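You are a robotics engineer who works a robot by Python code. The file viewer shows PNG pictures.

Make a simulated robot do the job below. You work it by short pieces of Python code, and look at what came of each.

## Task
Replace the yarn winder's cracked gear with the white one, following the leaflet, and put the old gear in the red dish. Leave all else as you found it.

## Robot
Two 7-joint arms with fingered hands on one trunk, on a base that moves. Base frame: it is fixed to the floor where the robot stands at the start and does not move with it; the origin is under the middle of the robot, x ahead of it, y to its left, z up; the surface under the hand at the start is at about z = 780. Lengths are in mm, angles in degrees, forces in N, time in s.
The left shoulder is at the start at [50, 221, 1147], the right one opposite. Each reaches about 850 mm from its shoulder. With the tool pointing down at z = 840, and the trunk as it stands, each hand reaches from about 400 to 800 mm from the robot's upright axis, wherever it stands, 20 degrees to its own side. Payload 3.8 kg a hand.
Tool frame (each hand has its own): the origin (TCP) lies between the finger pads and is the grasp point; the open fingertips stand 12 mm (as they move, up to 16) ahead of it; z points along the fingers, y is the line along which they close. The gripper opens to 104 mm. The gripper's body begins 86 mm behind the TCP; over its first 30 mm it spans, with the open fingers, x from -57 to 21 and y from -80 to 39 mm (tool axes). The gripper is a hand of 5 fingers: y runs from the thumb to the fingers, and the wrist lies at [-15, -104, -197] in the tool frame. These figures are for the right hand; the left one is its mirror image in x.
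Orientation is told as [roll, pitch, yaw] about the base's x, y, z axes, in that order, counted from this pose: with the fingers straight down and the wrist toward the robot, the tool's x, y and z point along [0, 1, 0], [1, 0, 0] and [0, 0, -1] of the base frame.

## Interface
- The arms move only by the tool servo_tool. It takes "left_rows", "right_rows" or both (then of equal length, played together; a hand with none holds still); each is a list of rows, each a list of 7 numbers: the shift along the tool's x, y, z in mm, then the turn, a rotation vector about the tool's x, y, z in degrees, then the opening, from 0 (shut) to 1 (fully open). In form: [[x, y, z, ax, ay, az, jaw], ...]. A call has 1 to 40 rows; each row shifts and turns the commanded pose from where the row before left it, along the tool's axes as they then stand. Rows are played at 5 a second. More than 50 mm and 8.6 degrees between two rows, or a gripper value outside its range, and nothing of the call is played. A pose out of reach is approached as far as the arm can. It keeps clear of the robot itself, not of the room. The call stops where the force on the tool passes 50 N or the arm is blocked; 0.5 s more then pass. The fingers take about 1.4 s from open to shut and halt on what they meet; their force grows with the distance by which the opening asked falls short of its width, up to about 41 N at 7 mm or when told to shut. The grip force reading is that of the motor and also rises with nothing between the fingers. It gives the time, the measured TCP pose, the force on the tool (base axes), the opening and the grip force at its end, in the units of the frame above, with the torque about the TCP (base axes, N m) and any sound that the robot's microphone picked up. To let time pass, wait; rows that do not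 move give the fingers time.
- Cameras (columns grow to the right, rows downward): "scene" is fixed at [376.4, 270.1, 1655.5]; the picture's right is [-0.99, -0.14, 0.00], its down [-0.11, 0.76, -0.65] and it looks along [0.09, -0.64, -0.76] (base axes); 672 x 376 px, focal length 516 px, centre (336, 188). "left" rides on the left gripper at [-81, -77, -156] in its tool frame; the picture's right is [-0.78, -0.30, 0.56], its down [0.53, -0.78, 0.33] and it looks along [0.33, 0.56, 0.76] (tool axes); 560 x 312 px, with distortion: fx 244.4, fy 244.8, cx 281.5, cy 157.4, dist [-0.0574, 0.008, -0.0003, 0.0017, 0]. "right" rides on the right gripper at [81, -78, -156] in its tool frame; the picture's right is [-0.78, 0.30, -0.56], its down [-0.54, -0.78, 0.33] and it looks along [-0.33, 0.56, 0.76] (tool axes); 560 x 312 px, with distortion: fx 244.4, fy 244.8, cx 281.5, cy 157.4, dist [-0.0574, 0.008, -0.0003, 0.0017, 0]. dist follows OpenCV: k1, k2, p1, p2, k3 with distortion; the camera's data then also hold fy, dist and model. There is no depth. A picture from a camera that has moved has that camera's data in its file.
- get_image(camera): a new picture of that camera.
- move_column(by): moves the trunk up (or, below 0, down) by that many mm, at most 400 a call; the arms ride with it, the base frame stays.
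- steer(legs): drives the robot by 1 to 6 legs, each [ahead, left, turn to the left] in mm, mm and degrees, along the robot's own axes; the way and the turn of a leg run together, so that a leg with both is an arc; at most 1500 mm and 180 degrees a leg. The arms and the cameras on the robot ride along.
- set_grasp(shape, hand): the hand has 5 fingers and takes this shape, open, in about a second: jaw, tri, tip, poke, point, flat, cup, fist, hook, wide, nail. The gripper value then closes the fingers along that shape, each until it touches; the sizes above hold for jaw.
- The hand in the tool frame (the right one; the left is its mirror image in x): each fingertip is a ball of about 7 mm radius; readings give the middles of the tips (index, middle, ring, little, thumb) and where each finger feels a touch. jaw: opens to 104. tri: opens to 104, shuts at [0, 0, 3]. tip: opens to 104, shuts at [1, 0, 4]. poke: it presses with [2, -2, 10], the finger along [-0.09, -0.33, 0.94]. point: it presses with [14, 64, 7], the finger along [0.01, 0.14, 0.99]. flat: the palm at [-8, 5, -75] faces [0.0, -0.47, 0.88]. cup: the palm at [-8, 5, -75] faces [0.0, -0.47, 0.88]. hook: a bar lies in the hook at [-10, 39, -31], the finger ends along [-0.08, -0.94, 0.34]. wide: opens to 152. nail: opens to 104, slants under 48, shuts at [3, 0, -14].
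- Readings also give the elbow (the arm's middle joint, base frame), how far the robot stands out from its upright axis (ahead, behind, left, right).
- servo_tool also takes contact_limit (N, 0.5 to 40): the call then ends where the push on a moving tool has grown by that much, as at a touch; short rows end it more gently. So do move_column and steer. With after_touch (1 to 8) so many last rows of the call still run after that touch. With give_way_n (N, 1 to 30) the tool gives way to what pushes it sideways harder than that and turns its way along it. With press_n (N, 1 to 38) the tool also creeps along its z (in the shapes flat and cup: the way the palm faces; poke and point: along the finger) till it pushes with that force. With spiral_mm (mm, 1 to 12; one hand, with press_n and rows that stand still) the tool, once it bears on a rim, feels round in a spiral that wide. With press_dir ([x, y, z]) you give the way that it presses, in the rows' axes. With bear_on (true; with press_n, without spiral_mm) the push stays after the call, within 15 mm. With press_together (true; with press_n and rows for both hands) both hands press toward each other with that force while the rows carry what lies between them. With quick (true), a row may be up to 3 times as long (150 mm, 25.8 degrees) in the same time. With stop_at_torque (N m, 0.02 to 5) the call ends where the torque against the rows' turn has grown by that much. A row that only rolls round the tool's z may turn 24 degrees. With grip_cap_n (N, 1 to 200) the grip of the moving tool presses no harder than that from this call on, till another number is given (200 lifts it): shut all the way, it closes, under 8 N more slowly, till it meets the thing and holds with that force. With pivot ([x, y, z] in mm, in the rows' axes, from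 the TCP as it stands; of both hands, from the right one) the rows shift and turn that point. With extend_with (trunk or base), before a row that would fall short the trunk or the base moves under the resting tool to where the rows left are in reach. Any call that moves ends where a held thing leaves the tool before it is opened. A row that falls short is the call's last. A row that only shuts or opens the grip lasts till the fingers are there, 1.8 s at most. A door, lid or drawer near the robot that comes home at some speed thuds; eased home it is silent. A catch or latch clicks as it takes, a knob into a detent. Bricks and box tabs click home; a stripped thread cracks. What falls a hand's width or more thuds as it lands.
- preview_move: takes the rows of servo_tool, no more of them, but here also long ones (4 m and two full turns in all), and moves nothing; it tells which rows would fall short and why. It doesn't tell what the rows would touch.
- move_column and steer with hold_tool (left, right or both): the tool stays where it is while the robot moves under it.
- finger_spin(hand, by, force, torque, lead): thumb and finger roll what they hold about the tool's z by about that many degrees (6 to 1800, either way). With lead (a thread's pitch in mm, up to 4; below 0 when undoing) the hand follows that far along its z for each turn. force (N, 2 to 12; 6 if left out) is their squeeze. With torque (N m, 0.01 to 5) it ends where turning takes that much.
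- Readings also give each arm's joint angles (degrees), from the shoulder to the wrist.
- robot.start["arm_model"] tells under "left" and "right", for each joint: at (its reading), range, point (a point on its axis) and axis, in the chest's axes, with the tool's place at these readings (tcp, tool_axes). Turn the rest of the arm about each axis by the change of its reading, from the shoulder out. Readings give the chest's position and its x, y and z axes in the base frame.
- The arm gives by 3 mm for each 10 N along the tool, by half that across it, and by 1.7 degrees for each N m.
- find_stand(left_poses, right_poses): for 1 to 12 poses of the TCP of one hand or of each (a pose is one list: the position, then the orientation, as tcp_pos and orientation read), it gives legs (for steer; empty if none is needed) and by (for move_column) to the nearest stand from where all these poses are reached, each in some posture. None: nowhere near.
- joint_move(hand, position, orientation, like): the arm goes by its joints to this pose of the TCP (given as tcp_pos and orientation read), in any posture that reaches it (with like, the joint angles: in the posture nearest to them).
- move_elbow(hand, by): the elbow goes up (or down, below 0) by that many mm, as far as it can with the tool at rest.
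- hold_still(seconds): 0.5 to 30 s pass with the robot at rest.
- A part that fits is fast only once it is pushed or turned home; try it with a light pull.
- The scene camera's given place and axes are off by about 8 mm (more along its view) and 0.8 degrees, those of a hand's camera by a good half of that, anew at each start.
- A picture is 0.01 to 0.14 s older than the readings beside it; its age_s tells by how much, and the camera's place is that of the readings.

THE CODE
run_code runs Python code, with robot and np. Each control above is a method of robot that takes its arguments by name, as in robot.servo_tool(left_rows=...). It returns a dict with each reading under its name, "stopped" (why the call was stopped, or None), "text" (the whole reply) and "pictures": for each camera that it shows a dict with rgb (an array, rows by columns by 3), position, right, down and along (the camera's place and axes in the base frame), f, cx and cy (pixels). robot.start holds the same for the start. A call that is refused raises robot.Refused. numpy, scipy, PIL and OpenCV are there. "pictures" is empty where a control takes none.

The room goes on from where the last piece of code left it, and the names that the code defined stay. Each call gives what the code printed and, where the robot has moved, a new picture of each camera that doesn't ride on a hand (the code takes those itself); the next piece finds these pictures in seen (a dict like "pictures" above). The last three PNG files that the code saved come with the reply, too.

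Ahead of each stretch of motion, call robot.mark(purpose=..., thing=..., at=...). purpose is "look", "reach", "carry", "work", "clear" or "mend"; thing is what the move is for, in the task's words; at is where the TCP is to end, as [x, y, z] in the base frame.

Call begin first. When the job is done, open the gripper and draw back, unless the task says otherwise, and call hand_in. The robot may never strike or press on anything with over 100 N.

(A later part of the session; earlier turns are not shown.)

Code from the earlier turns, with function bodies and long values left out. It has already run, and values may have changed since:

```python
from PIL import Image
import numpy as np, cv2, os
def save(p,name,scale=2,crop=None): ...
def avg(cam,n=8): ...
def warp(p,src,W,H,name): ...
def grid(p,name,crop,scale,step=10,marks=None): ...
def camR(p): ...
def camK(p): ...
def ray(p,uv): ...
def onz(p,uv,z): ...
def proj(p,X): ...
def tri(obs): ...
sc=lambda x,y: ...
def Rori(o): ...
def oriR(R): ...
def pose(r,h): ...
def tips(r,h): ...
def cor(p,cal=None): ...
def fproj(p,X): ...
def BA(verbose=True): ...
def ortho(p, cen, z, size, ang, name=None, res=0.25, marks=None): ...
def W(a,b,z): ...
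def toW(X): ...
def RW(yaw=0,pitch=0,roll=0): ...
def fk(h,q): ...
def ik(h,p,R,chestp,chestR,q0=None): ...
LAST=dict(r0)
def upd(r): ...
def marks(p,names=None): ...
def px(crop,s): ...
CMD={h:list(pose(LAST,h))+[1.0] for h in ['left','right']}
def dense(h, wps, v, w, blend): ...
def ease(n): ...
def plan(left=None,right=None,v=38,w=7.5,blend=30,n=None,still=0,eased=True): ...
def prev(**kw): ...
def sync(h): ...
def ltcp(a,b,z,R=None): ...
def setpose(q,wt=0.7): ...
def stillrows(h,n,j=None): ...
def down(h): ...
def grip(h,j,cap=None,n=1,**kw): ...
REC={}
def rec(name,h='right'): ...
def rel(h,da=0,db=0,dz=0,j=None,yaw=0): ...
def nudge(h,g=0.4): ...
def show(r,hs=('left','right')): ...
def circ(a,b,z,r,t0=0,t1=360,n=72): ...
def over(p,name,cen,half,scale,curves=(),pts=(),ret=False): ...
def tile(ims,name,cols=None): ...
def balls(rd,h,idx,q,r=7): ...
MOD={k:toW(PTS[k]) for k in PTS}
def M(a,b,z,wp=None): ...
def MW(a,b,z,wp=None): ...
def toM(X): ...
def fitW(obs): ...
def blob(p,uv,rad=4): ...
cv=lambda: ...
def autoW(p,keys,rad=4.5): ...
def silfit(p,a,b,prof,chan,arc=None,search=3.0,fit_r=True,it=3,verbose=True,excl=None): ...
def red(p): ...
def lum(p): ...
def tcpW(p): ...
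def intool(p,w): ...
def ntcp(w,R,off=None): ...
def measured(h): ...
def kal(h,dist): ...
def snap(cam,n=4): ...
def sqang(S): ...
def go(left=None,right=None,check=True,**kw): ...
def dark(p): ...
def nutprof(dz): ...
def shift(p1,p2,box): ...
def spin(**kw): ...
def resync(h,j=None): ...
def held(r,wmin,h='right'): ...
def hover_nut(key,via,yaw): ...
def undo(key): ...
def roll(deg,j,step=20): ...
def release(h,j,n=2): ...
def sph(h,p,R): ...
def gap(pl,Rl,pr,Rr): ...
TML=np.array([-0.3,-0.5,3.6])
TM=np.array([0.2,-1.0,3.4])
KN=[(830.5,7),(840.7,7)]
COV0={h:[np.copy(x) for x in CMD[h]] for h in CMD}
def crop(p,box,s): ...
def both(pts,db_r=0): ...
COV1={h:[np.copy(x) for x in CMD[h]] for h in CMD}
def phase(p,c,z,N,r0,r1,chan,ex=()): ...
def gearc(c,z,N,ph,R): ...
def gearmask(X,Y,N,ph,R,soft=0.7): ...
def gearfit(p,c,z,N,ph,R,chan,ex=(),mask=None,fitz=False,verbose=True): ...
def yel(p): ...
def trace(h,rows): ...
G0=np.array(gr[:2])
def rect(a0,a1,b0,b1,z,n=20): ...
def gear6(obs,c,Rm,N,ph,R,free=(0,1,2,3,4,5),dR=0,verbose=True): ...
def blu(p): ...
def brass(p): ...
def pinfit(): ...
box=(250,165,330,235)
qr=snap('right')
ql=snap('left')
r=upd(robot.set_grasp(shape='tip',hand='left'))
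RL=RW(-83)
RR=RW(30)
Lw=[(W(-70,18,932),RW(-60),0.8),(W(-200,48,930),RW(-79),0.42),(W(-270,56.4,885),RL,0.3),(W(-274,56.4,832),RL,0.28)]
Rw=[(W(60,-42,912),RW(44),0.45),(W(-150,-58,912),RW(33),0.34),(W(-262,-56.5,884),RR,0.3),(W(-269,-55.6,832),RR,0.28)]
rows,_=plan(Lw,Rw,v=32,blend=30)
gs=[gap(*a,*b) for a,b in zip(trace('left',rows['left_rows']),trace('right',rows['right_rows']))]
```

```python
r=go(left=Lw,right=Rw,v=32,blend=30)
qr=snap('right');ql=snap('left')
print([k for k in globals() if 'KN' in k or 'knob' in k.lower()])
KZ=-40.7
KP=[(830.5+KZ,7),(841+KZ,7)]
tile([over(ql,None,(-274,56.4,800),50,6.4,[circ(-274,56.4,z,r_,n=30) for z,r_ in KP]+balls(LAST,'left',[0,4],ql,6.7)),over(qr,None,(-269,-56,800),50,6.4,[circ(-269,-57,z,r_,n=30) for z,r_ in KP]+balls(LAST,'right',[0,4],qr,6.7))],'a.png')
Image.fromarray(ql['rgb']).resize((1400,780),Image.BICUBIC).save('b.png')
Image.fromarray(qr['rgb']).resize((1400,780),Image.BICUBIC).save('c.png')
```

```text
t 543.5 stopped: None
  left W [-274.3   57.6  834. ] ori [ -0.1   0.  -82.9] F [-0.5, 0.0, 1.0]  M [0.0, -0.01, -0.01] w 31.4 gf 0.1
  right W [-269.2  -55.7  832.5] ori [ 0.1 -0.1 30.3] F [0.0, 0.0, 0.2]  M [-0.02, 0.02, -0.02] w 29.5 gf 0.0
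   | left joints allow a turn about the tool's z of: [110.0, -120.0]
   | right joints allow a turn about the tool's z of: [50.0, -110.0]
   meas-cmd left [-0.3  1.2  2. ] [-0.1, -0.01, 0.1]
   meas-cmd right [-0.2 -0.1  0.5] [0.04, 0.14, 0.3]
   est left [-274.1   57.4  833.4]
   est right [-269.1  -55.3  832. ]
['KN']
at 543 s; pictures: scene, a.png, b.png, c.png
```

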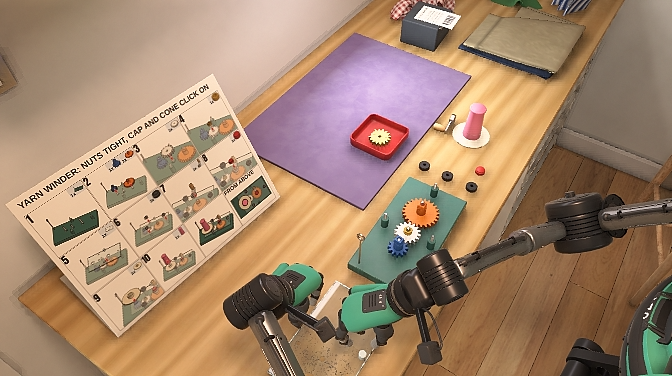

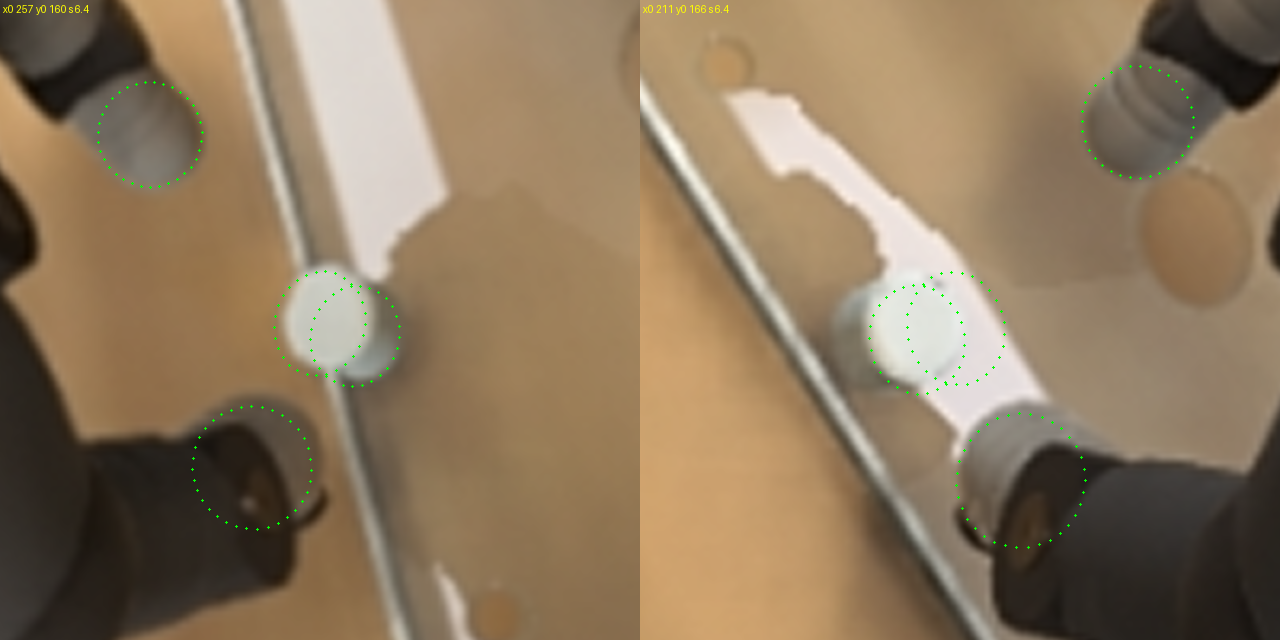

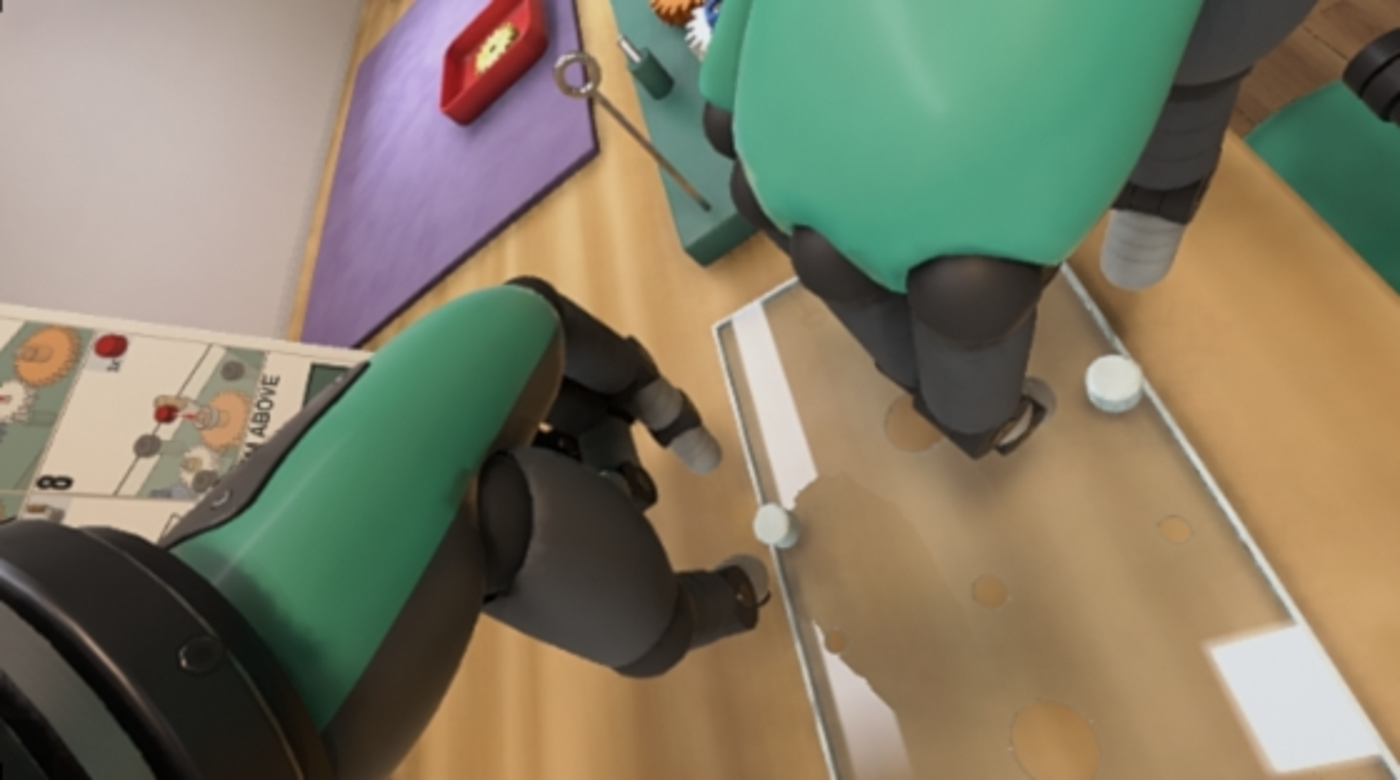

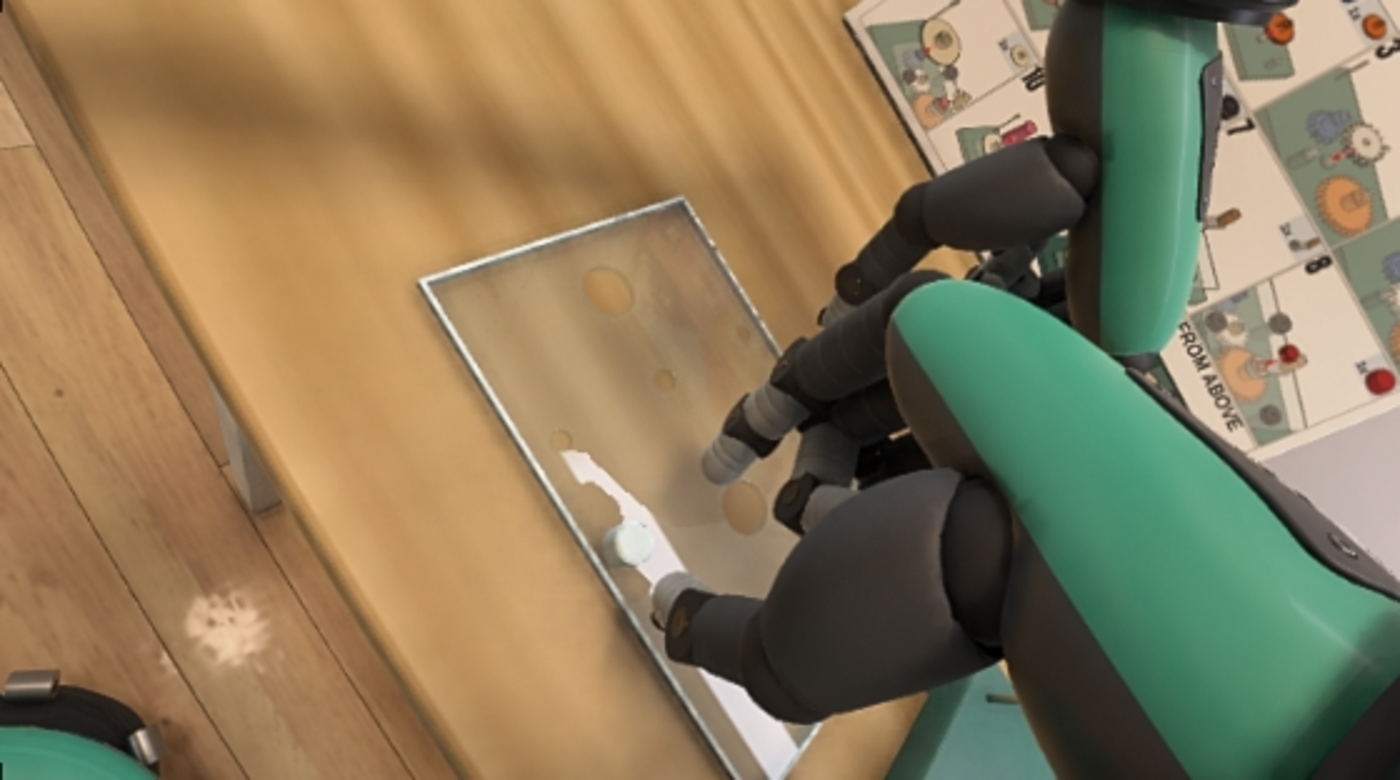

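```python
fl=px((0,0,560,312),2.5)
def cen(p,uv,rad,chan,thr=0.5):
    uv=np.array(uv,float)
    for _ in range(4):
        y,x=np.mgrid[:chan.shape[0],:chan.shape[1]];m=np.hypot(x-uv[0],y-uv[1])<rad
        v=chan[m];lo,hi=np.percentile(v,[10,90]);w=np.clip((v-lo)/(hi-lo)*4-(4*thr-0.5),0,1)
        uv=np.array([(x[m]*w).sum(),(y[m]*w).sum()])/w.sum()
    return uv
tile([over(ql,None,(-270.5,-62,800),24,13.3),over(qr,None,(-270.5,-62,800),24,13.3),over(ql,None,(-274,56,800),24,13.3)],'a.png')
print(KN)
```

```text
[(830.5, 7), (840.7, 7)]
at 543 s; pictures: a.png
```

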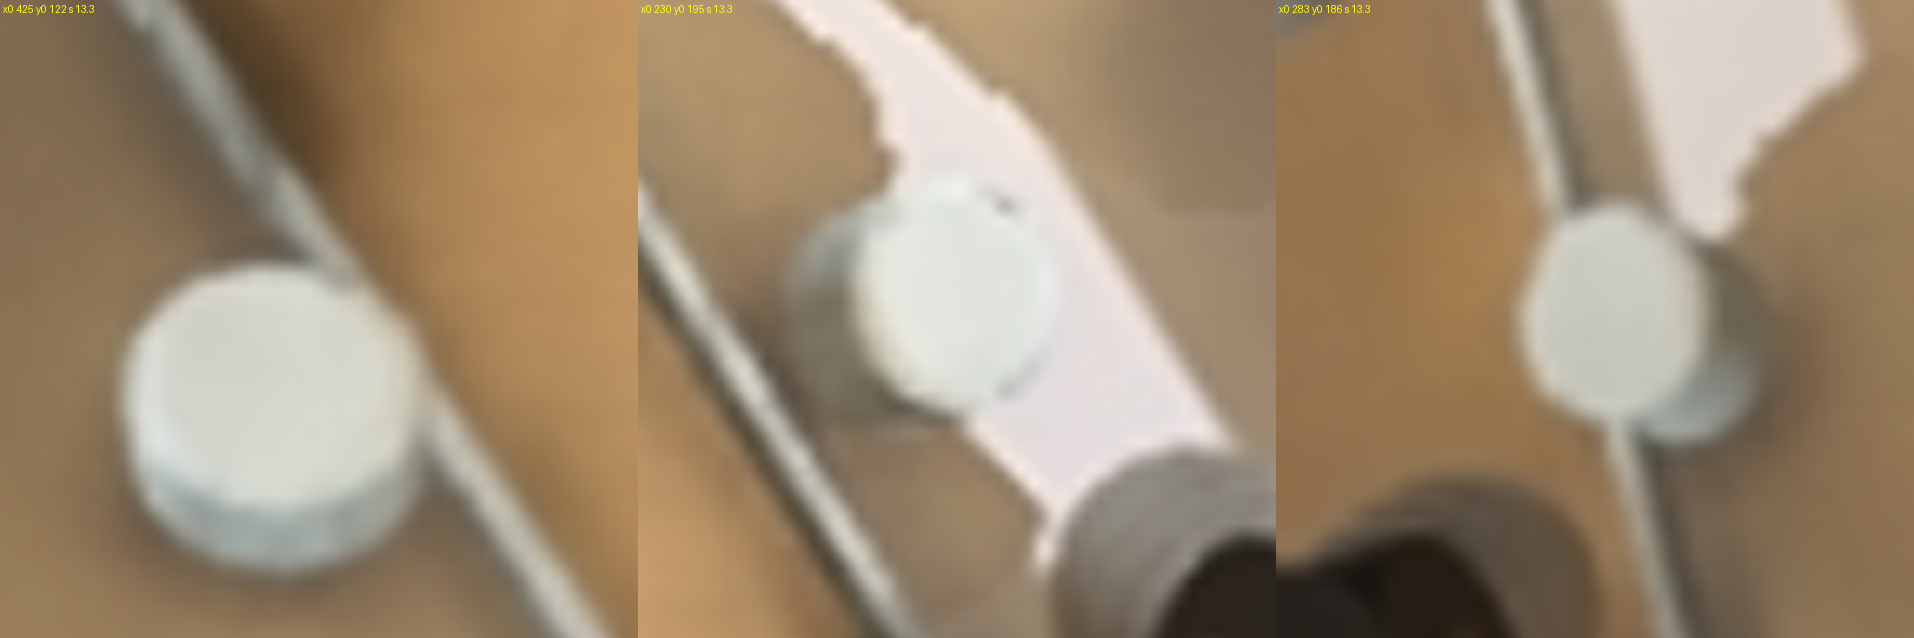

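```python
def U(x0,y0,s,x,y): return (x0+x/s-0.5,y0+y/s-0.5)
nl=U(425,122,13.3,272,388);nr=U(230,195,13.3,958-638,295);fa=U(283,186,13.3,1615-1276,313)
X,e=tri([(cor(ql),nl),(cor(qr),nr)]);print('near tri',toW(X),e)
for z in (798,799.5,801):
    print(z,'near L',toW(onz(cor(ql),nl,z)),'near R',toW(onz(cor(qr),nr,z)),'far L',toW(onz(cor(ql),fa,z)))
HL=dict(B=(1175,529),A=(835,641),idl=(989,591),blue=(1054,741))
HR=dict(B=(561,440),A=(743,333),idl=(665,380),blue=(608,291),org=(744,507))
for k in HR:
    if k in HL:
        X,e=tri([(cor(ql),fl(*HL[k])),(cor(qr),fl(*HR[k]))]);print(k,'tri',toW(X),np.round(e,1),'L',toW(onz(cor(ql),fl(*HL[k]),784.5)),end=' ')
    print('R',toW(onz(cor(qr),fl(*HR[k]),784.5)))
```

```text
near tri [-271.1  -58.9  794.7] [np.float64(0.19657556261168035), np.float64(0.19657556261169576)]
798 near L [-272.1  -58.4  798. ] near R [-271.9  -60.6  798. ] far L [-273.    55.7  798. ]
799.5 near L [-272.6  -58.1  799.5] near R [-272.1  -61.4  799.5] far L [-273.5   55.   799.5]
801 near L [-273.1  -57.9  801. ] near R [-272.4  -62.2  801. ] far L [-274.    54.3  801. ]
B tri [-313.   -54.3  779.3] [0.5 0.5] L [-313.2  -53.6  784.5] R [-313.1  -57.1  784.5]
A tri [-314.1   52.   779.1] [0.8 0.8] L [-314.    50.2  784.5] R [-314.4   46.   784.5]
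idl tri [-313.2   -1.3  779.4] [0.4 0.4] L [-313.5   -1.8  784.5] R [-313.4   -5.4  784.5]
blue tri [-355.8   -2.   779. ] [0.6 0.6] L [-354.8   -2.6  784.5] R [-354.9   -6.4  784.5]
R [-254.2   -5.   784.5]
at 543 s; pictures: none, as the robot has not moved
```

```python
ims=[]
for k in ['cov_on','cov_down','cov_rel']:
    e=REC[k];p=e['pic'];print(k,p['cam'])
    pr=e['pic'] if p['cam']=='right' else e['other'];pl=e['other'] if p['cam']=='right' else e['pic']
    ims+= [crop(pr,(245,165,315,235),6),crop(pl,(250,165,320,235),6)]
tile(ims[0::2]+ims[1::2],'a.png',3)
```

```text
cov_on right
cov_down right
cov_rel right
at 543 s; pictures: a.png
```

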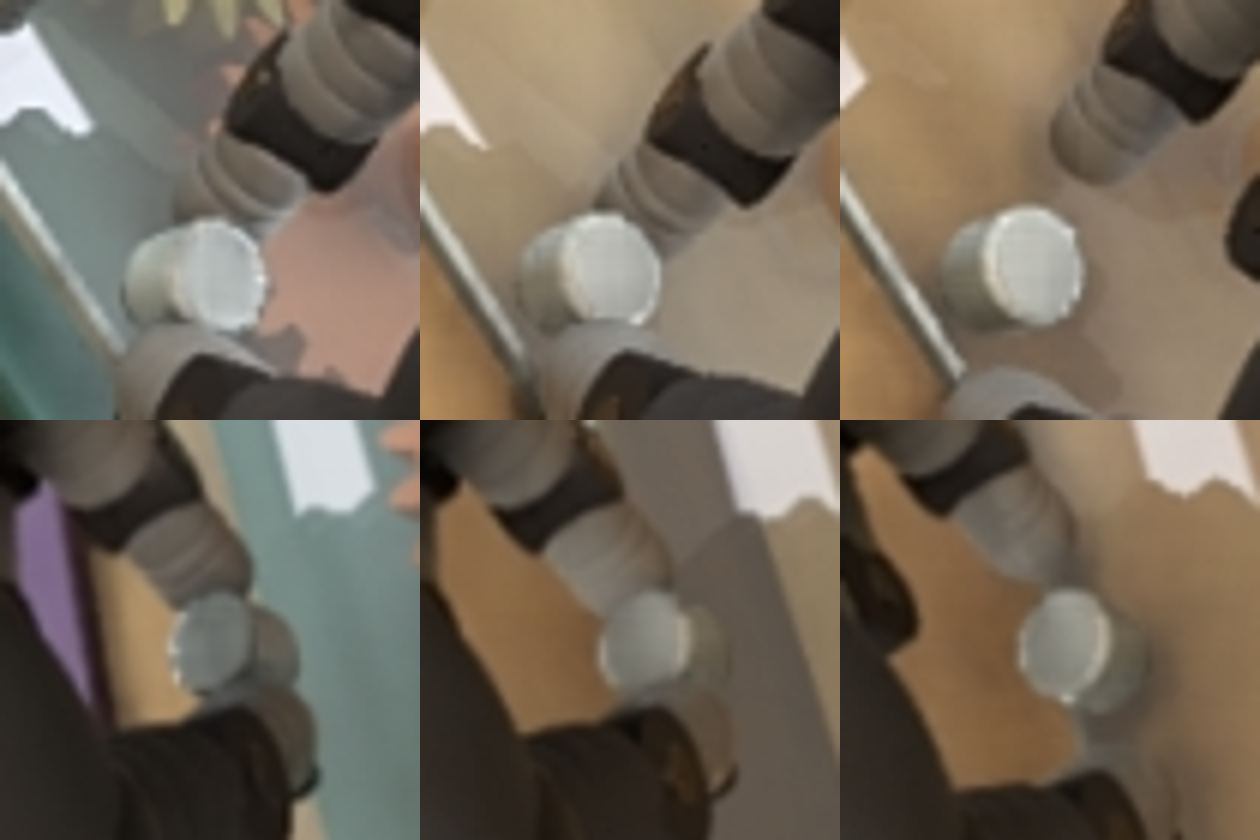

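```python
for k,z,ur,ul in [('cov_on',840.7,(222,275),(212,642-420)),('cov_down',799.5,(612-420,270),(645-420,644-420)),('cov_rel',799.5,(1035-840,265),(1063-840,645-420))]:
    e=REC[k];pr=e['pic'];pl=e['other']
    Xr=toW(onz(cor(pr),U(245,165,6,*ur),z));Xl=toW(onz(cor(pl),U(250,165,6,*ul),z))
    print(k,'R',Xr,intool(pr,Xr),'L',Xl,intool(pl,Xl),'dist',np.linalg.norm(Xr-Xl))
```

```text
cov_on R [ 30.6 -58.1 840.7] [ 1.2 -1.7 -0.4] L [ 26.8  56.6 840.7] [-0.6  1.  -0.2] dist 114.79727207356189
cov_down R [-273.8  -61.2  799.5] [ 5.1 -3.1 -0.5] L [-273.6   54.5  799.5] [-2.   0.1  0.3] dist 115.68266321549358
cov_rel R [-272.6  -60.4  799.5] [ 5.5 -2.8 -1.4] L [-273.9   54.8  799.5] [-1.9 -0.1 -0.1] dist 115.1754438038591
at 543 s; pictures: none, as the robot has not moved
```

```python
KF=np.array([-273.6,55.2]);KNr=np.array([-271.7,-60.3])
tl=ntcp((*KF,796.0),RL,TML);tr=ntcp((*KNr,796.0),RR,TM)
r=go(left=[(tl+[0,0,14],RL,0.25),(tl,RL,0.25)],right=[(tr+[0,0,14],RR,0.25),(tr,RR,0.25)],v=9,blend=6,contact_limit=3)
qr=snap('right');ql=snap('left')
def tw(p,x,y,z): # a point given in the tool frame -> base
    t,R=tcpW(p);return t+R@np.array([x,y,z])
def tcirc(p,x,y,z,r_,n=30):
    return np.array([tw(p,x+r_*np.cos(t),y+r_*np.sin(t),z) for t in np.linspace(0,2*np.pi,n)])
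zr=tcpW(qr)[0][2]-799.5;zl=tcpW(ql)[0][2]-799.5
tile([over(qr,None,(*KNr,797),36,8.8,[tcirc(qr,0.2,-1,zr,7),tcirc(qr,0.2,-1,zr+10,7)]+balls(LAST,'right',[0,4],qr,6.7)),over(ql,None,(*KF,797),36,8.8,[tcirc(ql,-0.3,-0.5,zl,7),tcirc(ql,-0.3,-0.5,zl+10,7)]+balls(LAST,'left',[0,4],ql,6.7))],'a.png')
print(LAST['right_fingertips'],LAST['left_fingertips'])
```

```text
t 545.2 stopped: None
  left W [-273.8   54.3  796.6] ori [  0.    0.  -82.9] F [-0.7, -0.6, 0.0]  M [0.06, 0.01, 0.0] w 27.9 gf 0.0
  right W [-270.8  -58.7  800. ] ori [ 0.1 -0.1 29.9] F [1.1, 0.2, 0.9]  M [0.0, 0.03, -0.01] w 26.9 gf 0.0
   | left joints allow a turn about the tool's z of: [90.0, -120.0]
   | right joints allow a turn about the tool's z of: [50.0, -110.0]
   meas-cmd left [-0.6 -1.3 -3. ] [0.0, 0.0, 0.1]
   meas-cmd right [1.3 0.6 0.6] [0.04, 0.14, -0.1]
   est left [-273.2   55.   798.4]
   est right [-271.7  -59.1  799.5]
[[-0.6, 19.4, 4.8], [-8.9, -3.8, -47.7], [-24.9, -6.4, -55.4], [-36.2, -8.3, -61.8], [-0.1, -20.9, 2.8]] [[-0.1, 20.4, 3.7], [9.0, -3.8, -47.2], [25.7, -7.4, -54.7], [36.4, -8.3, -62.4], [1.1, -20.4, 3.5]]
at 545 s; pictures: scene, a.png
```

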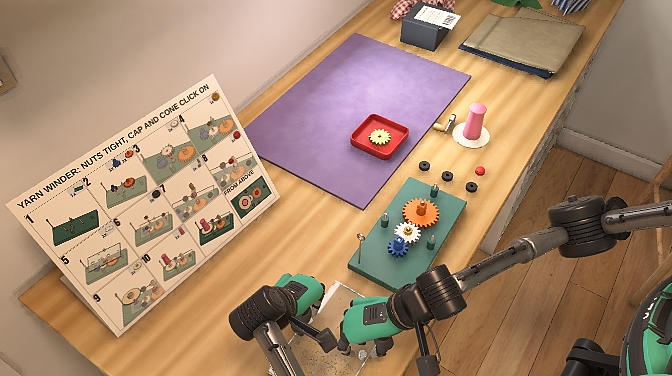

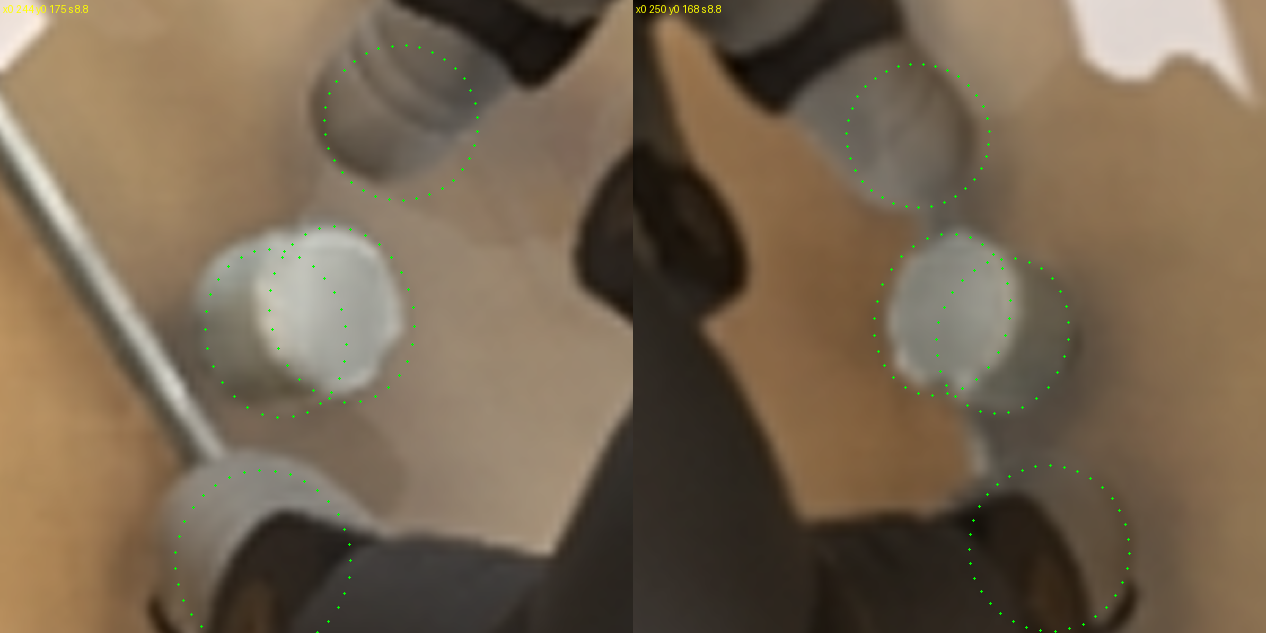

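```python
r=upd(robot.servo_tool(left_rows=[[-0.8,0,0,0,0,0,0.25],[0,0,0,0,0,0,0],[0,0,0,0,0,0,0]],right_rows=[[0,0,0,0,0,0,0.25],[0,0,0,0,0,0,0],[0,0,0,0,0,0,0]],grip_cap_n=6.5))
CMD['left'][0]=CMD['left'][0]-0.8*CMD['left'][1][:,0];CMD['left'][2]=0.0;CMD['right'][2]=0.0
show(r);print(r['right_fingertips'][0],r['right_fingertips'][4],r['left_fingertips'][0],r['left_fingertips'][4])
rec('cov2_on')
robot.mark(purpose='carry',thing='clear cover',at=COV0['left'][0].tolist())
r=go(**both([(0,0,14)]),v=6,filt=False)
rec('cov2_14')
ims=[]
for k in ['cov2_on','cov2_14']:
    e=REC[k];ims+= [crop(e['pic'],(245,165,315,235),6),crop(e['other'],(250,165,320,235),6)]
tile(ims[0::2]+ims[1::2],'a.png',2)
print(r['right_fingertips'][0],r['right_fingertips'][4],r['left_fingertips'][0],r['left_fingertips'][4])
```

```text
t 547.3 stopped: None
  left W [-274.4   53.2  800.1] ori [  0.    0.  -82.9] F [-0.4, 0.4, -0.1] [-1.11, 0.67, -0.22] M [-0.01, 0.01, 0.02] w 10.0 gf 6.4
  right W [-272.2  -59.5  801.2] ori [ 0.1 -0.1 29.9] F [0.6, 0.5, 0.3] [0.78, -0.45, 0.79] M [0.02, 0.01, 0.0] w 8.4 gf 6.9
   | left_touch: [[-1.1, 4.6, 3.4], -, -, -, [-0.1, -7.5, 2.7]]
   | right_touch: [[0.5, 4.7, 4.2], -, -, -, [-0.4, -9.8, 2.2]]
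   | left joints allow a turn about the tool's z of: [110.0, -120.0]
   | right joints allow a turn about the tool's z of: [50.0, -110.0]
[0.3, 9.1, 3.6] [-0.2, -14.8, 2.6] [-1.4, 10.5, 4.0] [0.0, -13.4, 2.7]
t 548.5 stopped: None
  left W [-274.    53.5  812.3] ori [  0.    0.  -82.9] F [0.3, 0.3, -0.6]  M [0.0, 0.0, 0.04] w 9.9 gf 6.9
  right W [-273.1  -58.9  813.6] ori [ 0.1 -0.1 29.9] F [0.3, 0.8, -0.8]  M [-0.02, -0.03, 0.01] w 8.4 gf 6.3
   | left_touch: [[-0.7, 5.4, 4.2], -, -, -, [0.3, -8.2, 3.5]]
   | right_touch: [[2.1, 5.6, 4.3], -, -, -, [0.5, -8.3, 2.7]]
   | left joints allow a turn about the tool's z of: [110.0, -120.0]
   | right joints allow a turn about the tool's z of: [50.0, -110.0]
   meas-cmd left [-0.8 -0.7 -0.1] [-0.01, 0.03, 0.06]
   meas-cmd right [-1.4  0.2  0.1] [0.03, 0.06, 0.0]
[0.3, 9.1, 3.6] [-0.2, -14.8, 2.6] [-1.4, 10.5, 4.0] [0.0, -13.4, 2.7]
at 549 s; pictures: scene, a.png
```

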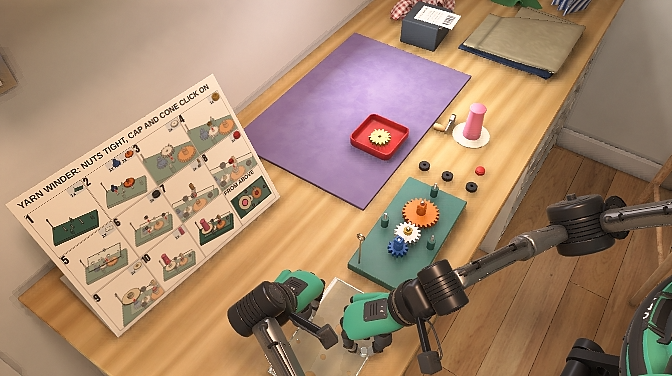

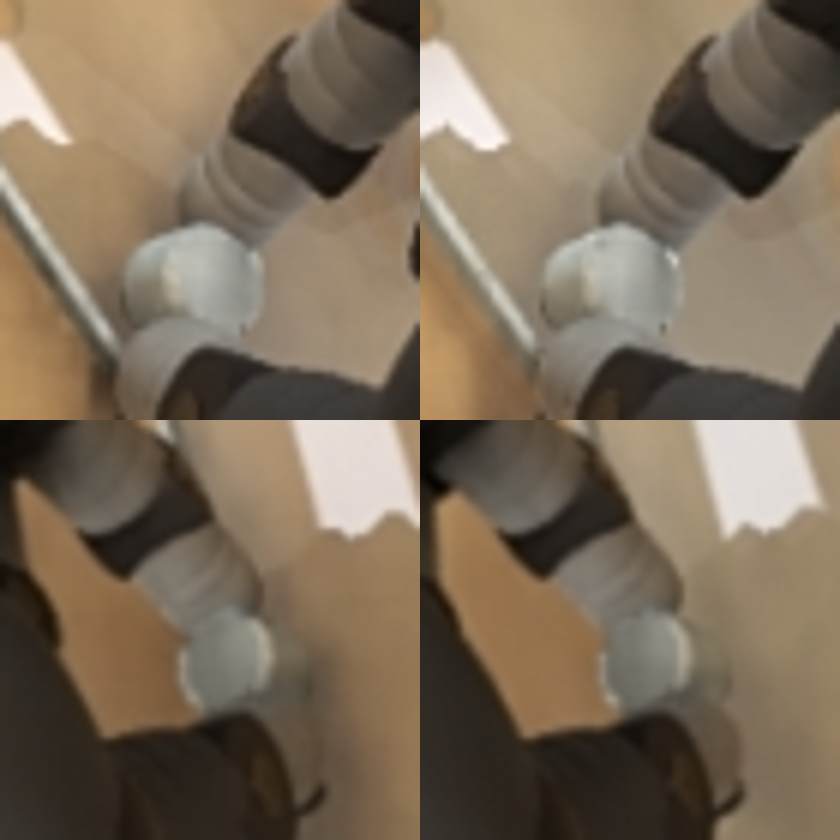

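```python
wp=both([(0,0,95),(22,0,119),(284,1.5,119),(300.5,2,100),(300.5,2,58)])
r=go(**wp,v=18,blend=14,filt=False)
held(r,6,'right');held(r,6,'left')
e=rec('cov2_hover');qr=e['pic'];ql=e['other']
ims=[]
for k in ['cov2_14','cov2_hover']:
    e=REC[k];ims+= [crop(e['pic'],(245,165,315,235),6),crop(e['other'],(250,165,320,235),6)]
tile(ims[0::2]+ims[1::2],'a.png',2)
tile([crop(REC['cov_30']['other'],(290,100,500,312),3.4),crop(ql,(290,100,500,312),3.4)],'b.png')
tile([crop(REC['cov_30']['pic'],(170,60,360,250),3.6),crop(qr,(170,60,360,250),3.6)],'c.png')
```

```text
t 554.6 stopped: None
  left W [ 26.9  54.9 870.4] ori [ -0.1   0.  -82.9] F [0.0, -0.3, -1.2]  M [-0.03, 0.01, -0.01] w 8.2 gf 6.8
  right W [ 30.3 -58.4 871.8] ori [ 0.   0.2 29.8] F [0.8, 0.0, -1.1]  M [-0.01, -0.03, 0.0] w 8.9 gf 6.5
   | left_touch: [[-1.1, 6.0, 3.7], -, -, -, [-0.7, -7.8, 3.1]]
   | right_touch: [[1.8, 5.0, 3.8], -, -, -, [0.8, -8.9, 3.0]]
   | left joints allow a turn about the tool's z of: [20.0, -120.0]
   | right joints allow a turn about the tool's z of: [70.0, -140.0]
   meas-cmd left [-0.4 -1.3 -0. ] [-0.11, 0.02, 0.06]
   meas-cmd right [ 1.5 -1.3  0.3] [-0.18, -0.18, -0.1]
at 555 s; pictures: scene, a.png, b.png, c.png
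```

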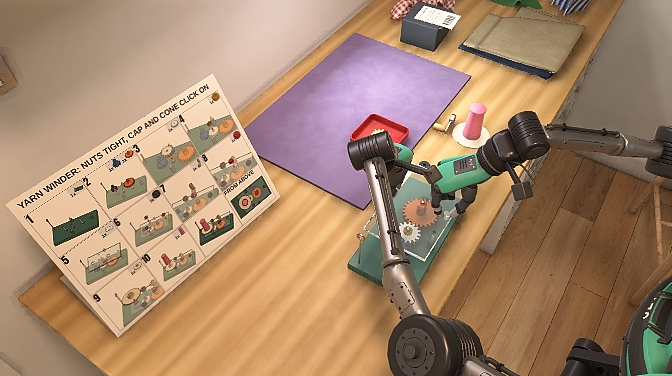

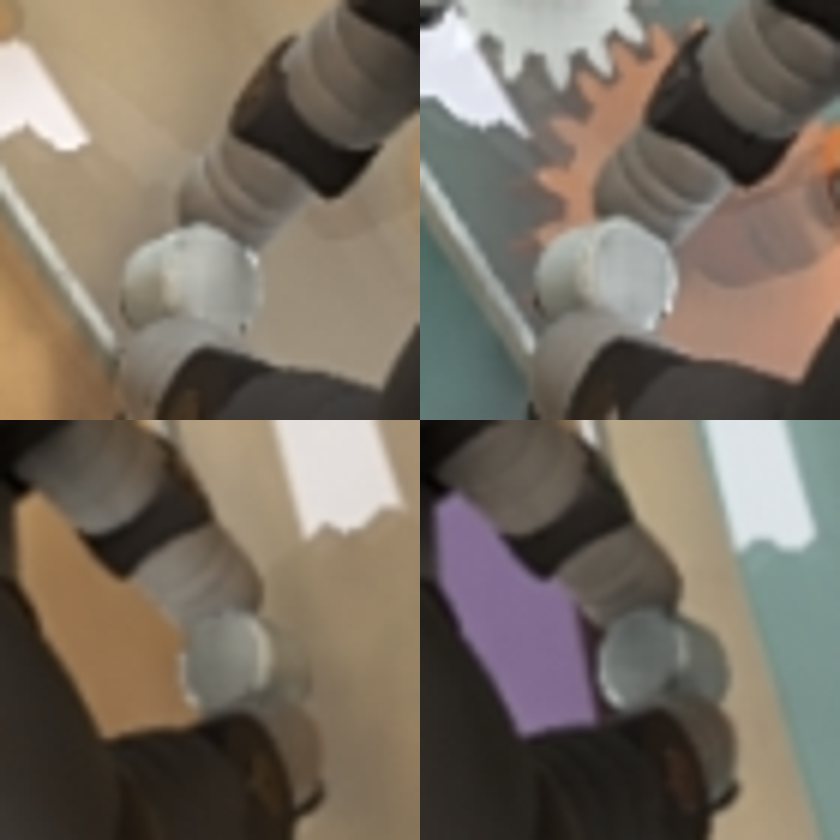

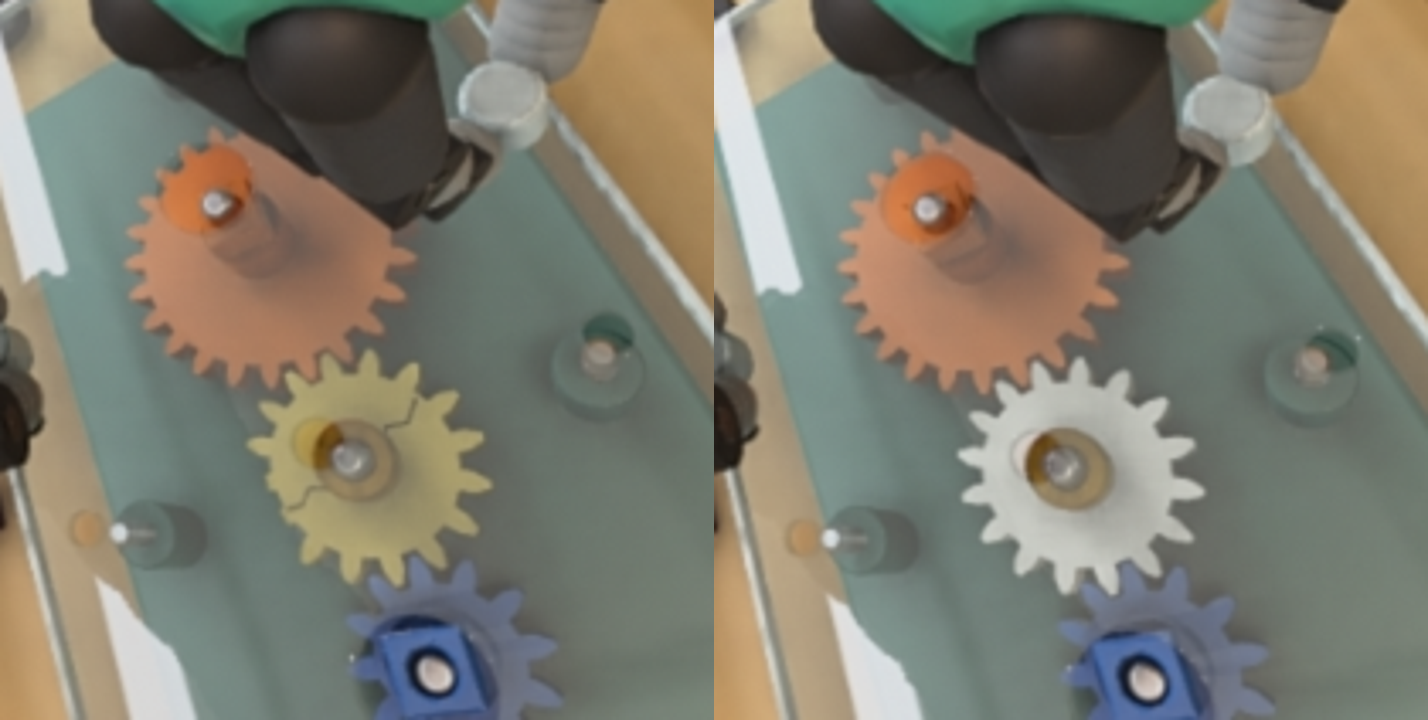

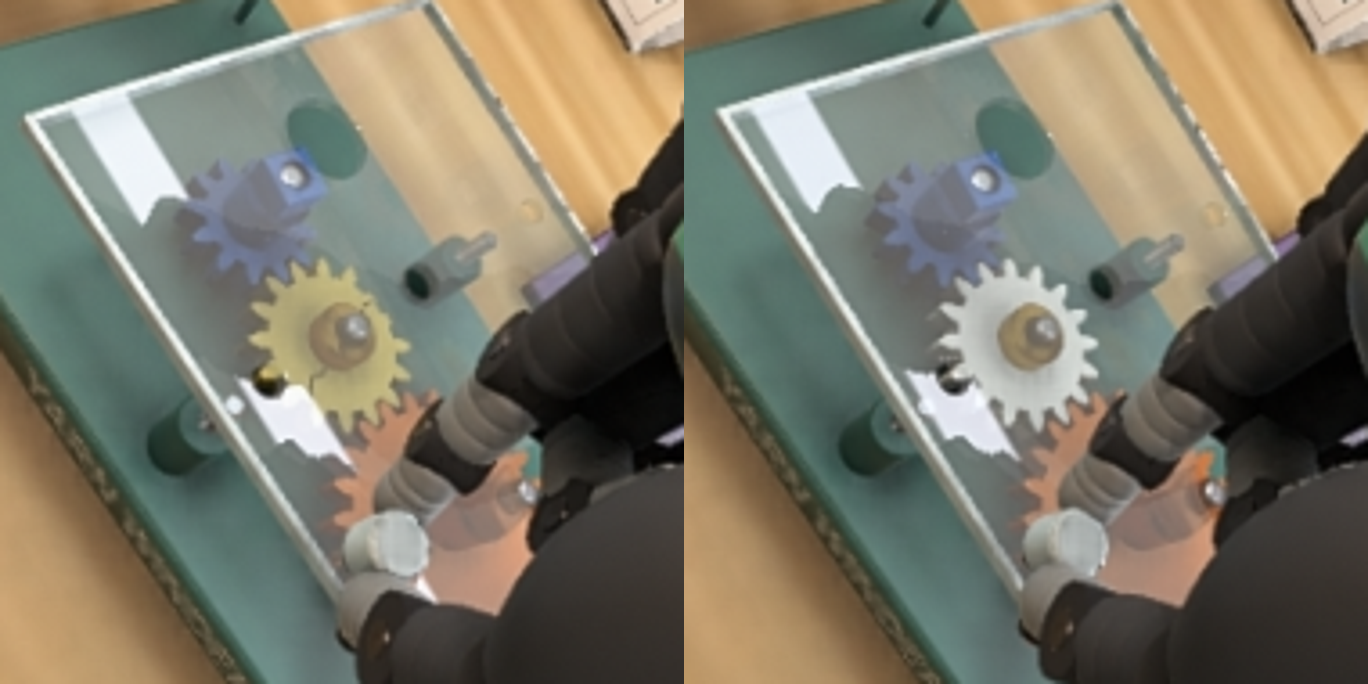

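```python
def holes(pl,zh,H,S,verbose=True):
    q=cor(pl);out={}
    for k in H:
        h=toW(onz(q,H[k],zh));s=toW(onz(q,S[k][:2],S[k][2]));out[k]=(h,s)
        if verbose: print('  ',k,'hole',h[:2],'stud',s[:2],'diff',np.round(h[:2]-s[:2],1))
    return out
f=px((290,100,500,312),3.4)
print('ref');holes(REC['cov_30']['other'],855.5,dict(A=f(86,529),B=f(608,333),org=f(207,190),idl=f(318,444)),dict(A=(*f(119,533),838),B=(*f(598,355),838),org=(*f(216,203),846),idl=(*f(349,459),824.6)))
print('now');holes(ql,856.5,dict(A=f(804-714,538),B=f(1331-714,350),org=f(927-714,199),idl=f(1036-714,455)),dict(A=(*f(831-714,538),838),B=(*f(1311-714,362),838),org=(*f(929-714,208),846),idl=(*f(1061-714,466),824.6)))
f=px((170,60,360,250),3.6)
print('ref R');holes(REC['cov_30']['pic'],855.5,dict(A=f(531,210),B=f(270,381),blue=f(327,139)),dict(A=(*f(490,240),838),B=(*f(234,405),838),blue=(*f(291,176),837)))
print('now R');holes(qr,856.5,dict(A=f(1214-684,214),B=f(953-684,379),blue=f(1016-684,140)),dict(A=(*f(1177-684,243),838),B=(*f(926-684,405),838),blue=(*f(985-684,179),837)))
```

```text
ref
   A hole [-14.3  50.4] stud [-14.6  50.8] diff [ 0.3 -0.4]
   B hole [-10.8 -53. ] stud [-10.9 -52.1] diff [ 0.1 -1. ]
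   org hole [46.2  0.5] stud [46.9  1.4] diff [-0.7 -0.9]
   idl hole [-12.6  -1.1] stud [-12.5  -1. ] diff [-0.  -0.2]
now
   A hole [-14.8  48.6] stud [-13.9  50.7] diff [-0.9 -2.1]
   B hole [-12.4 -53.5] stud [-10.3 -52.1] diff [-2.  -1.4]
   org hole [44.6 -1.1] stud [47.4  1.1] diff [-2.8 -2.2]
   idl hole [-13.2  -2.2] stud [-12.2  -0.8] diff [-1.  -1.3]
ref R
   A hole [-15.1  49.1] stud [-14.5  47.3] diff [-0.6  1.8]
   B hole [-10.4 -54.3] stud [-10.6 -54.9] diff [0.2 0.6]
   blue hole [-54.9  -4. ] stud [-54.9  -4.6] diff [-0.   0.7]
now R
   A hole [-16.2  46.5] stud [-15.3  47.5] diff [-0.9 -1. ]
   B hole [-12.9 -55.8] stud [-11.7 -54.1] diff [-1.2 -1.7]
   blue hole [-56.2  -4.1] stud [-55.4  -2.8] diff [-0.8 -1.3]
at 555 s; pictures: none, as the robot has not moved
```

```python
r=go(left=[rel('left',0.8,1.5,-4),rel('left',0.8,1.5,-11)],right=[rel('right',1.7,1.5,-4),rel('right',1.7,1.5,-11)],v=4,blend=2,filt=False,contact_limit=2.5)
e=rec('cov2_19');qr=e['pic'];ql=e['other']
crop(ql,(290,100,520,312),5).save('b.png')
crop(qr,(170,60,360,250),5.5).save('c.png')
```

```text
t 555.8 stopped: None
  left W [ 25.9  56.9 858.3] ori [  0.    0.  -82.9] F [-0.2, -0.4, -1.2]  M [0.02, 0.03, 0.02] w 8.2 gf 6.9
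  right W [ 31.1 -55.7 861.1] ori [ 0.   0.2 29.8] F [-0.5, 0.6, -1.0]  M [-0.01, 0.01, -0.01] w 8.9 gf 6.1
   | left_touch: [[-1.7, 5.5, 3.9], -, -, -, [-0.3, -7.8, 3.4]]
   | right_touch: [[2.0, 4.9, 4.0], -, -, -, [1.2, -9.2, 2.2]]
   | left joints allow a turn about the tool's z of: [20.0, -120.0]
   | right joints allow a turn about the tool's z of: [70.0, -150.0]
   meas-cmd left [-2.2 -0.8 -1.1] [-0.01, 0.03, 0.06]
   meas-cmd right [ 0.6 -0.1  0.6] [-0.18, -0.18, -0.1]
at 556 s; pictures: scene, b.png, c.png
```

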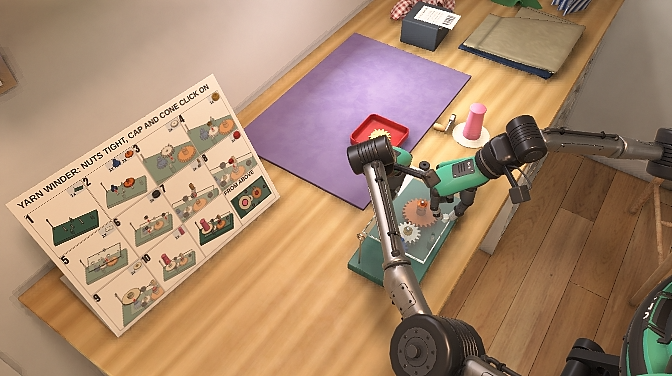

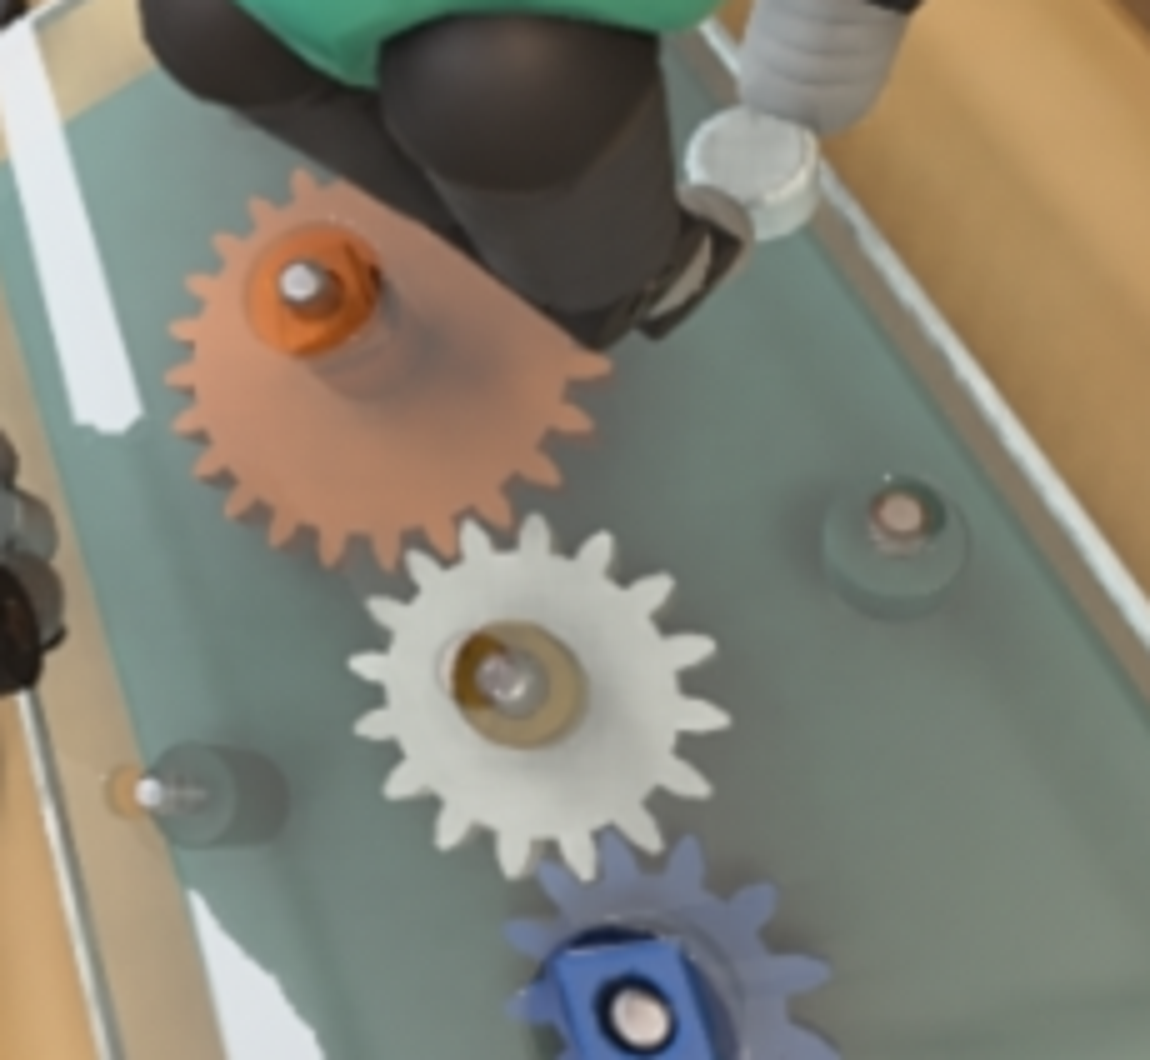

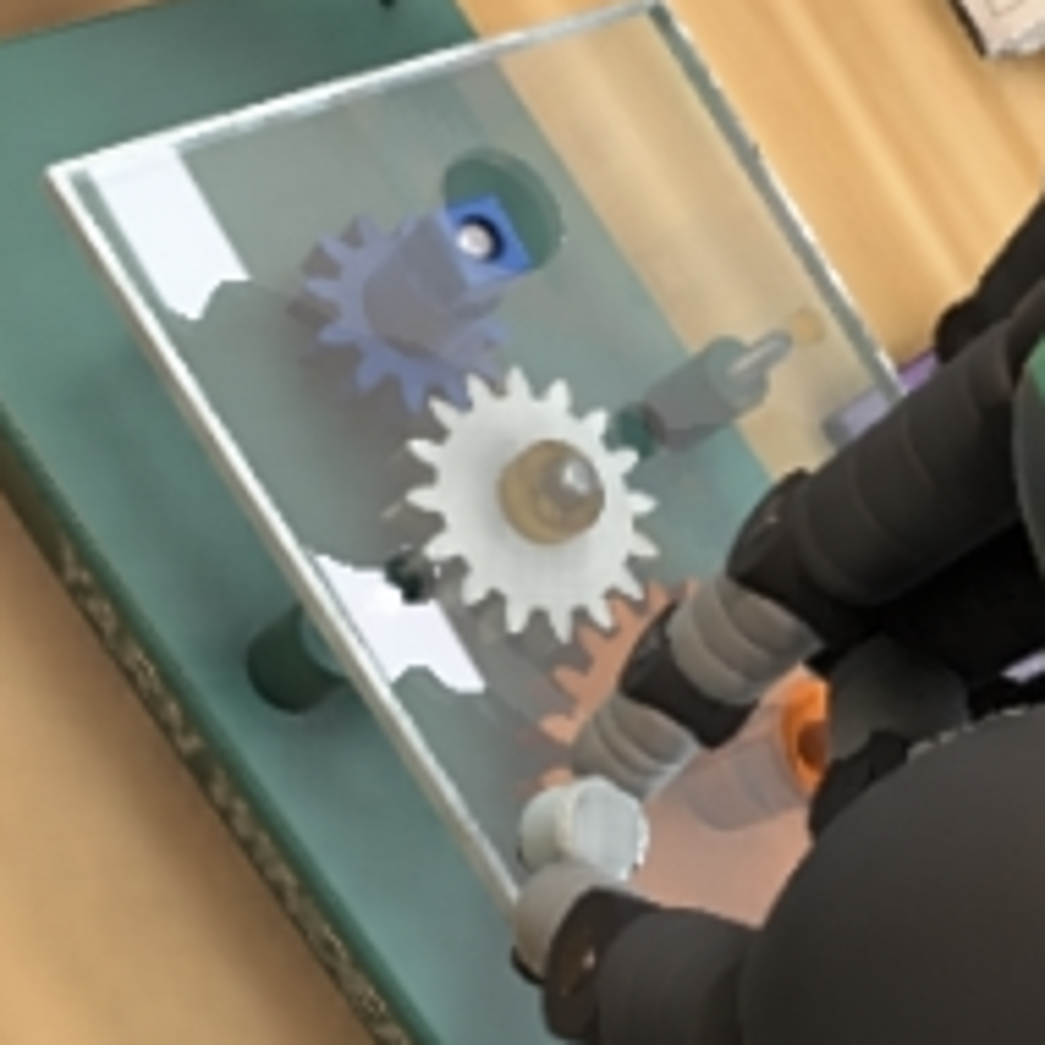

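```python
f=px((290,100,520,312),5)
for zh in (843,845.5):
    print('now',zh);holes(ql,zh,dict(A=f(133,791),B=f(906,511),org=f(313,289),idl=f(473,669)),dict(A=(*f(150,793),838),B=(*f(901,514),838),org=(*f(300,282),846),idl=(*f(502,679),824.6)))
```

```text
now 843
   A hole [-13.7  51.2] stud [-13.9  50.9] diff [0.3 0.3]
   B hole [-10.8 -52.5] stud [-10.1 -52.5] diff [-0.7  0. ]
   org hole [47.2  0.7] stud [47.7  1.6] diff [-0.5 -0.9]
   idl hole [-12.   -0.2] stud [-11.7  -0.3] diff [-0.3  0.1]
now 845.5
   A hole [-14.  50.] stud [-13.9  50.9] diff [-0.1 -0.9]
   B hole [-11.1 -52.1] stud [-10.1 -52.5] diff [-1.1  0.4]
   org hole [45.9  0.3] stud [47.7  1.6] diff [-1.7 -1.3]
   idl hole [-12.3  -0.6] stud [-11.7  -0.3] diff [-0.7 -0.4]
at 556 s; pictures: none, as the robot has not moved
```

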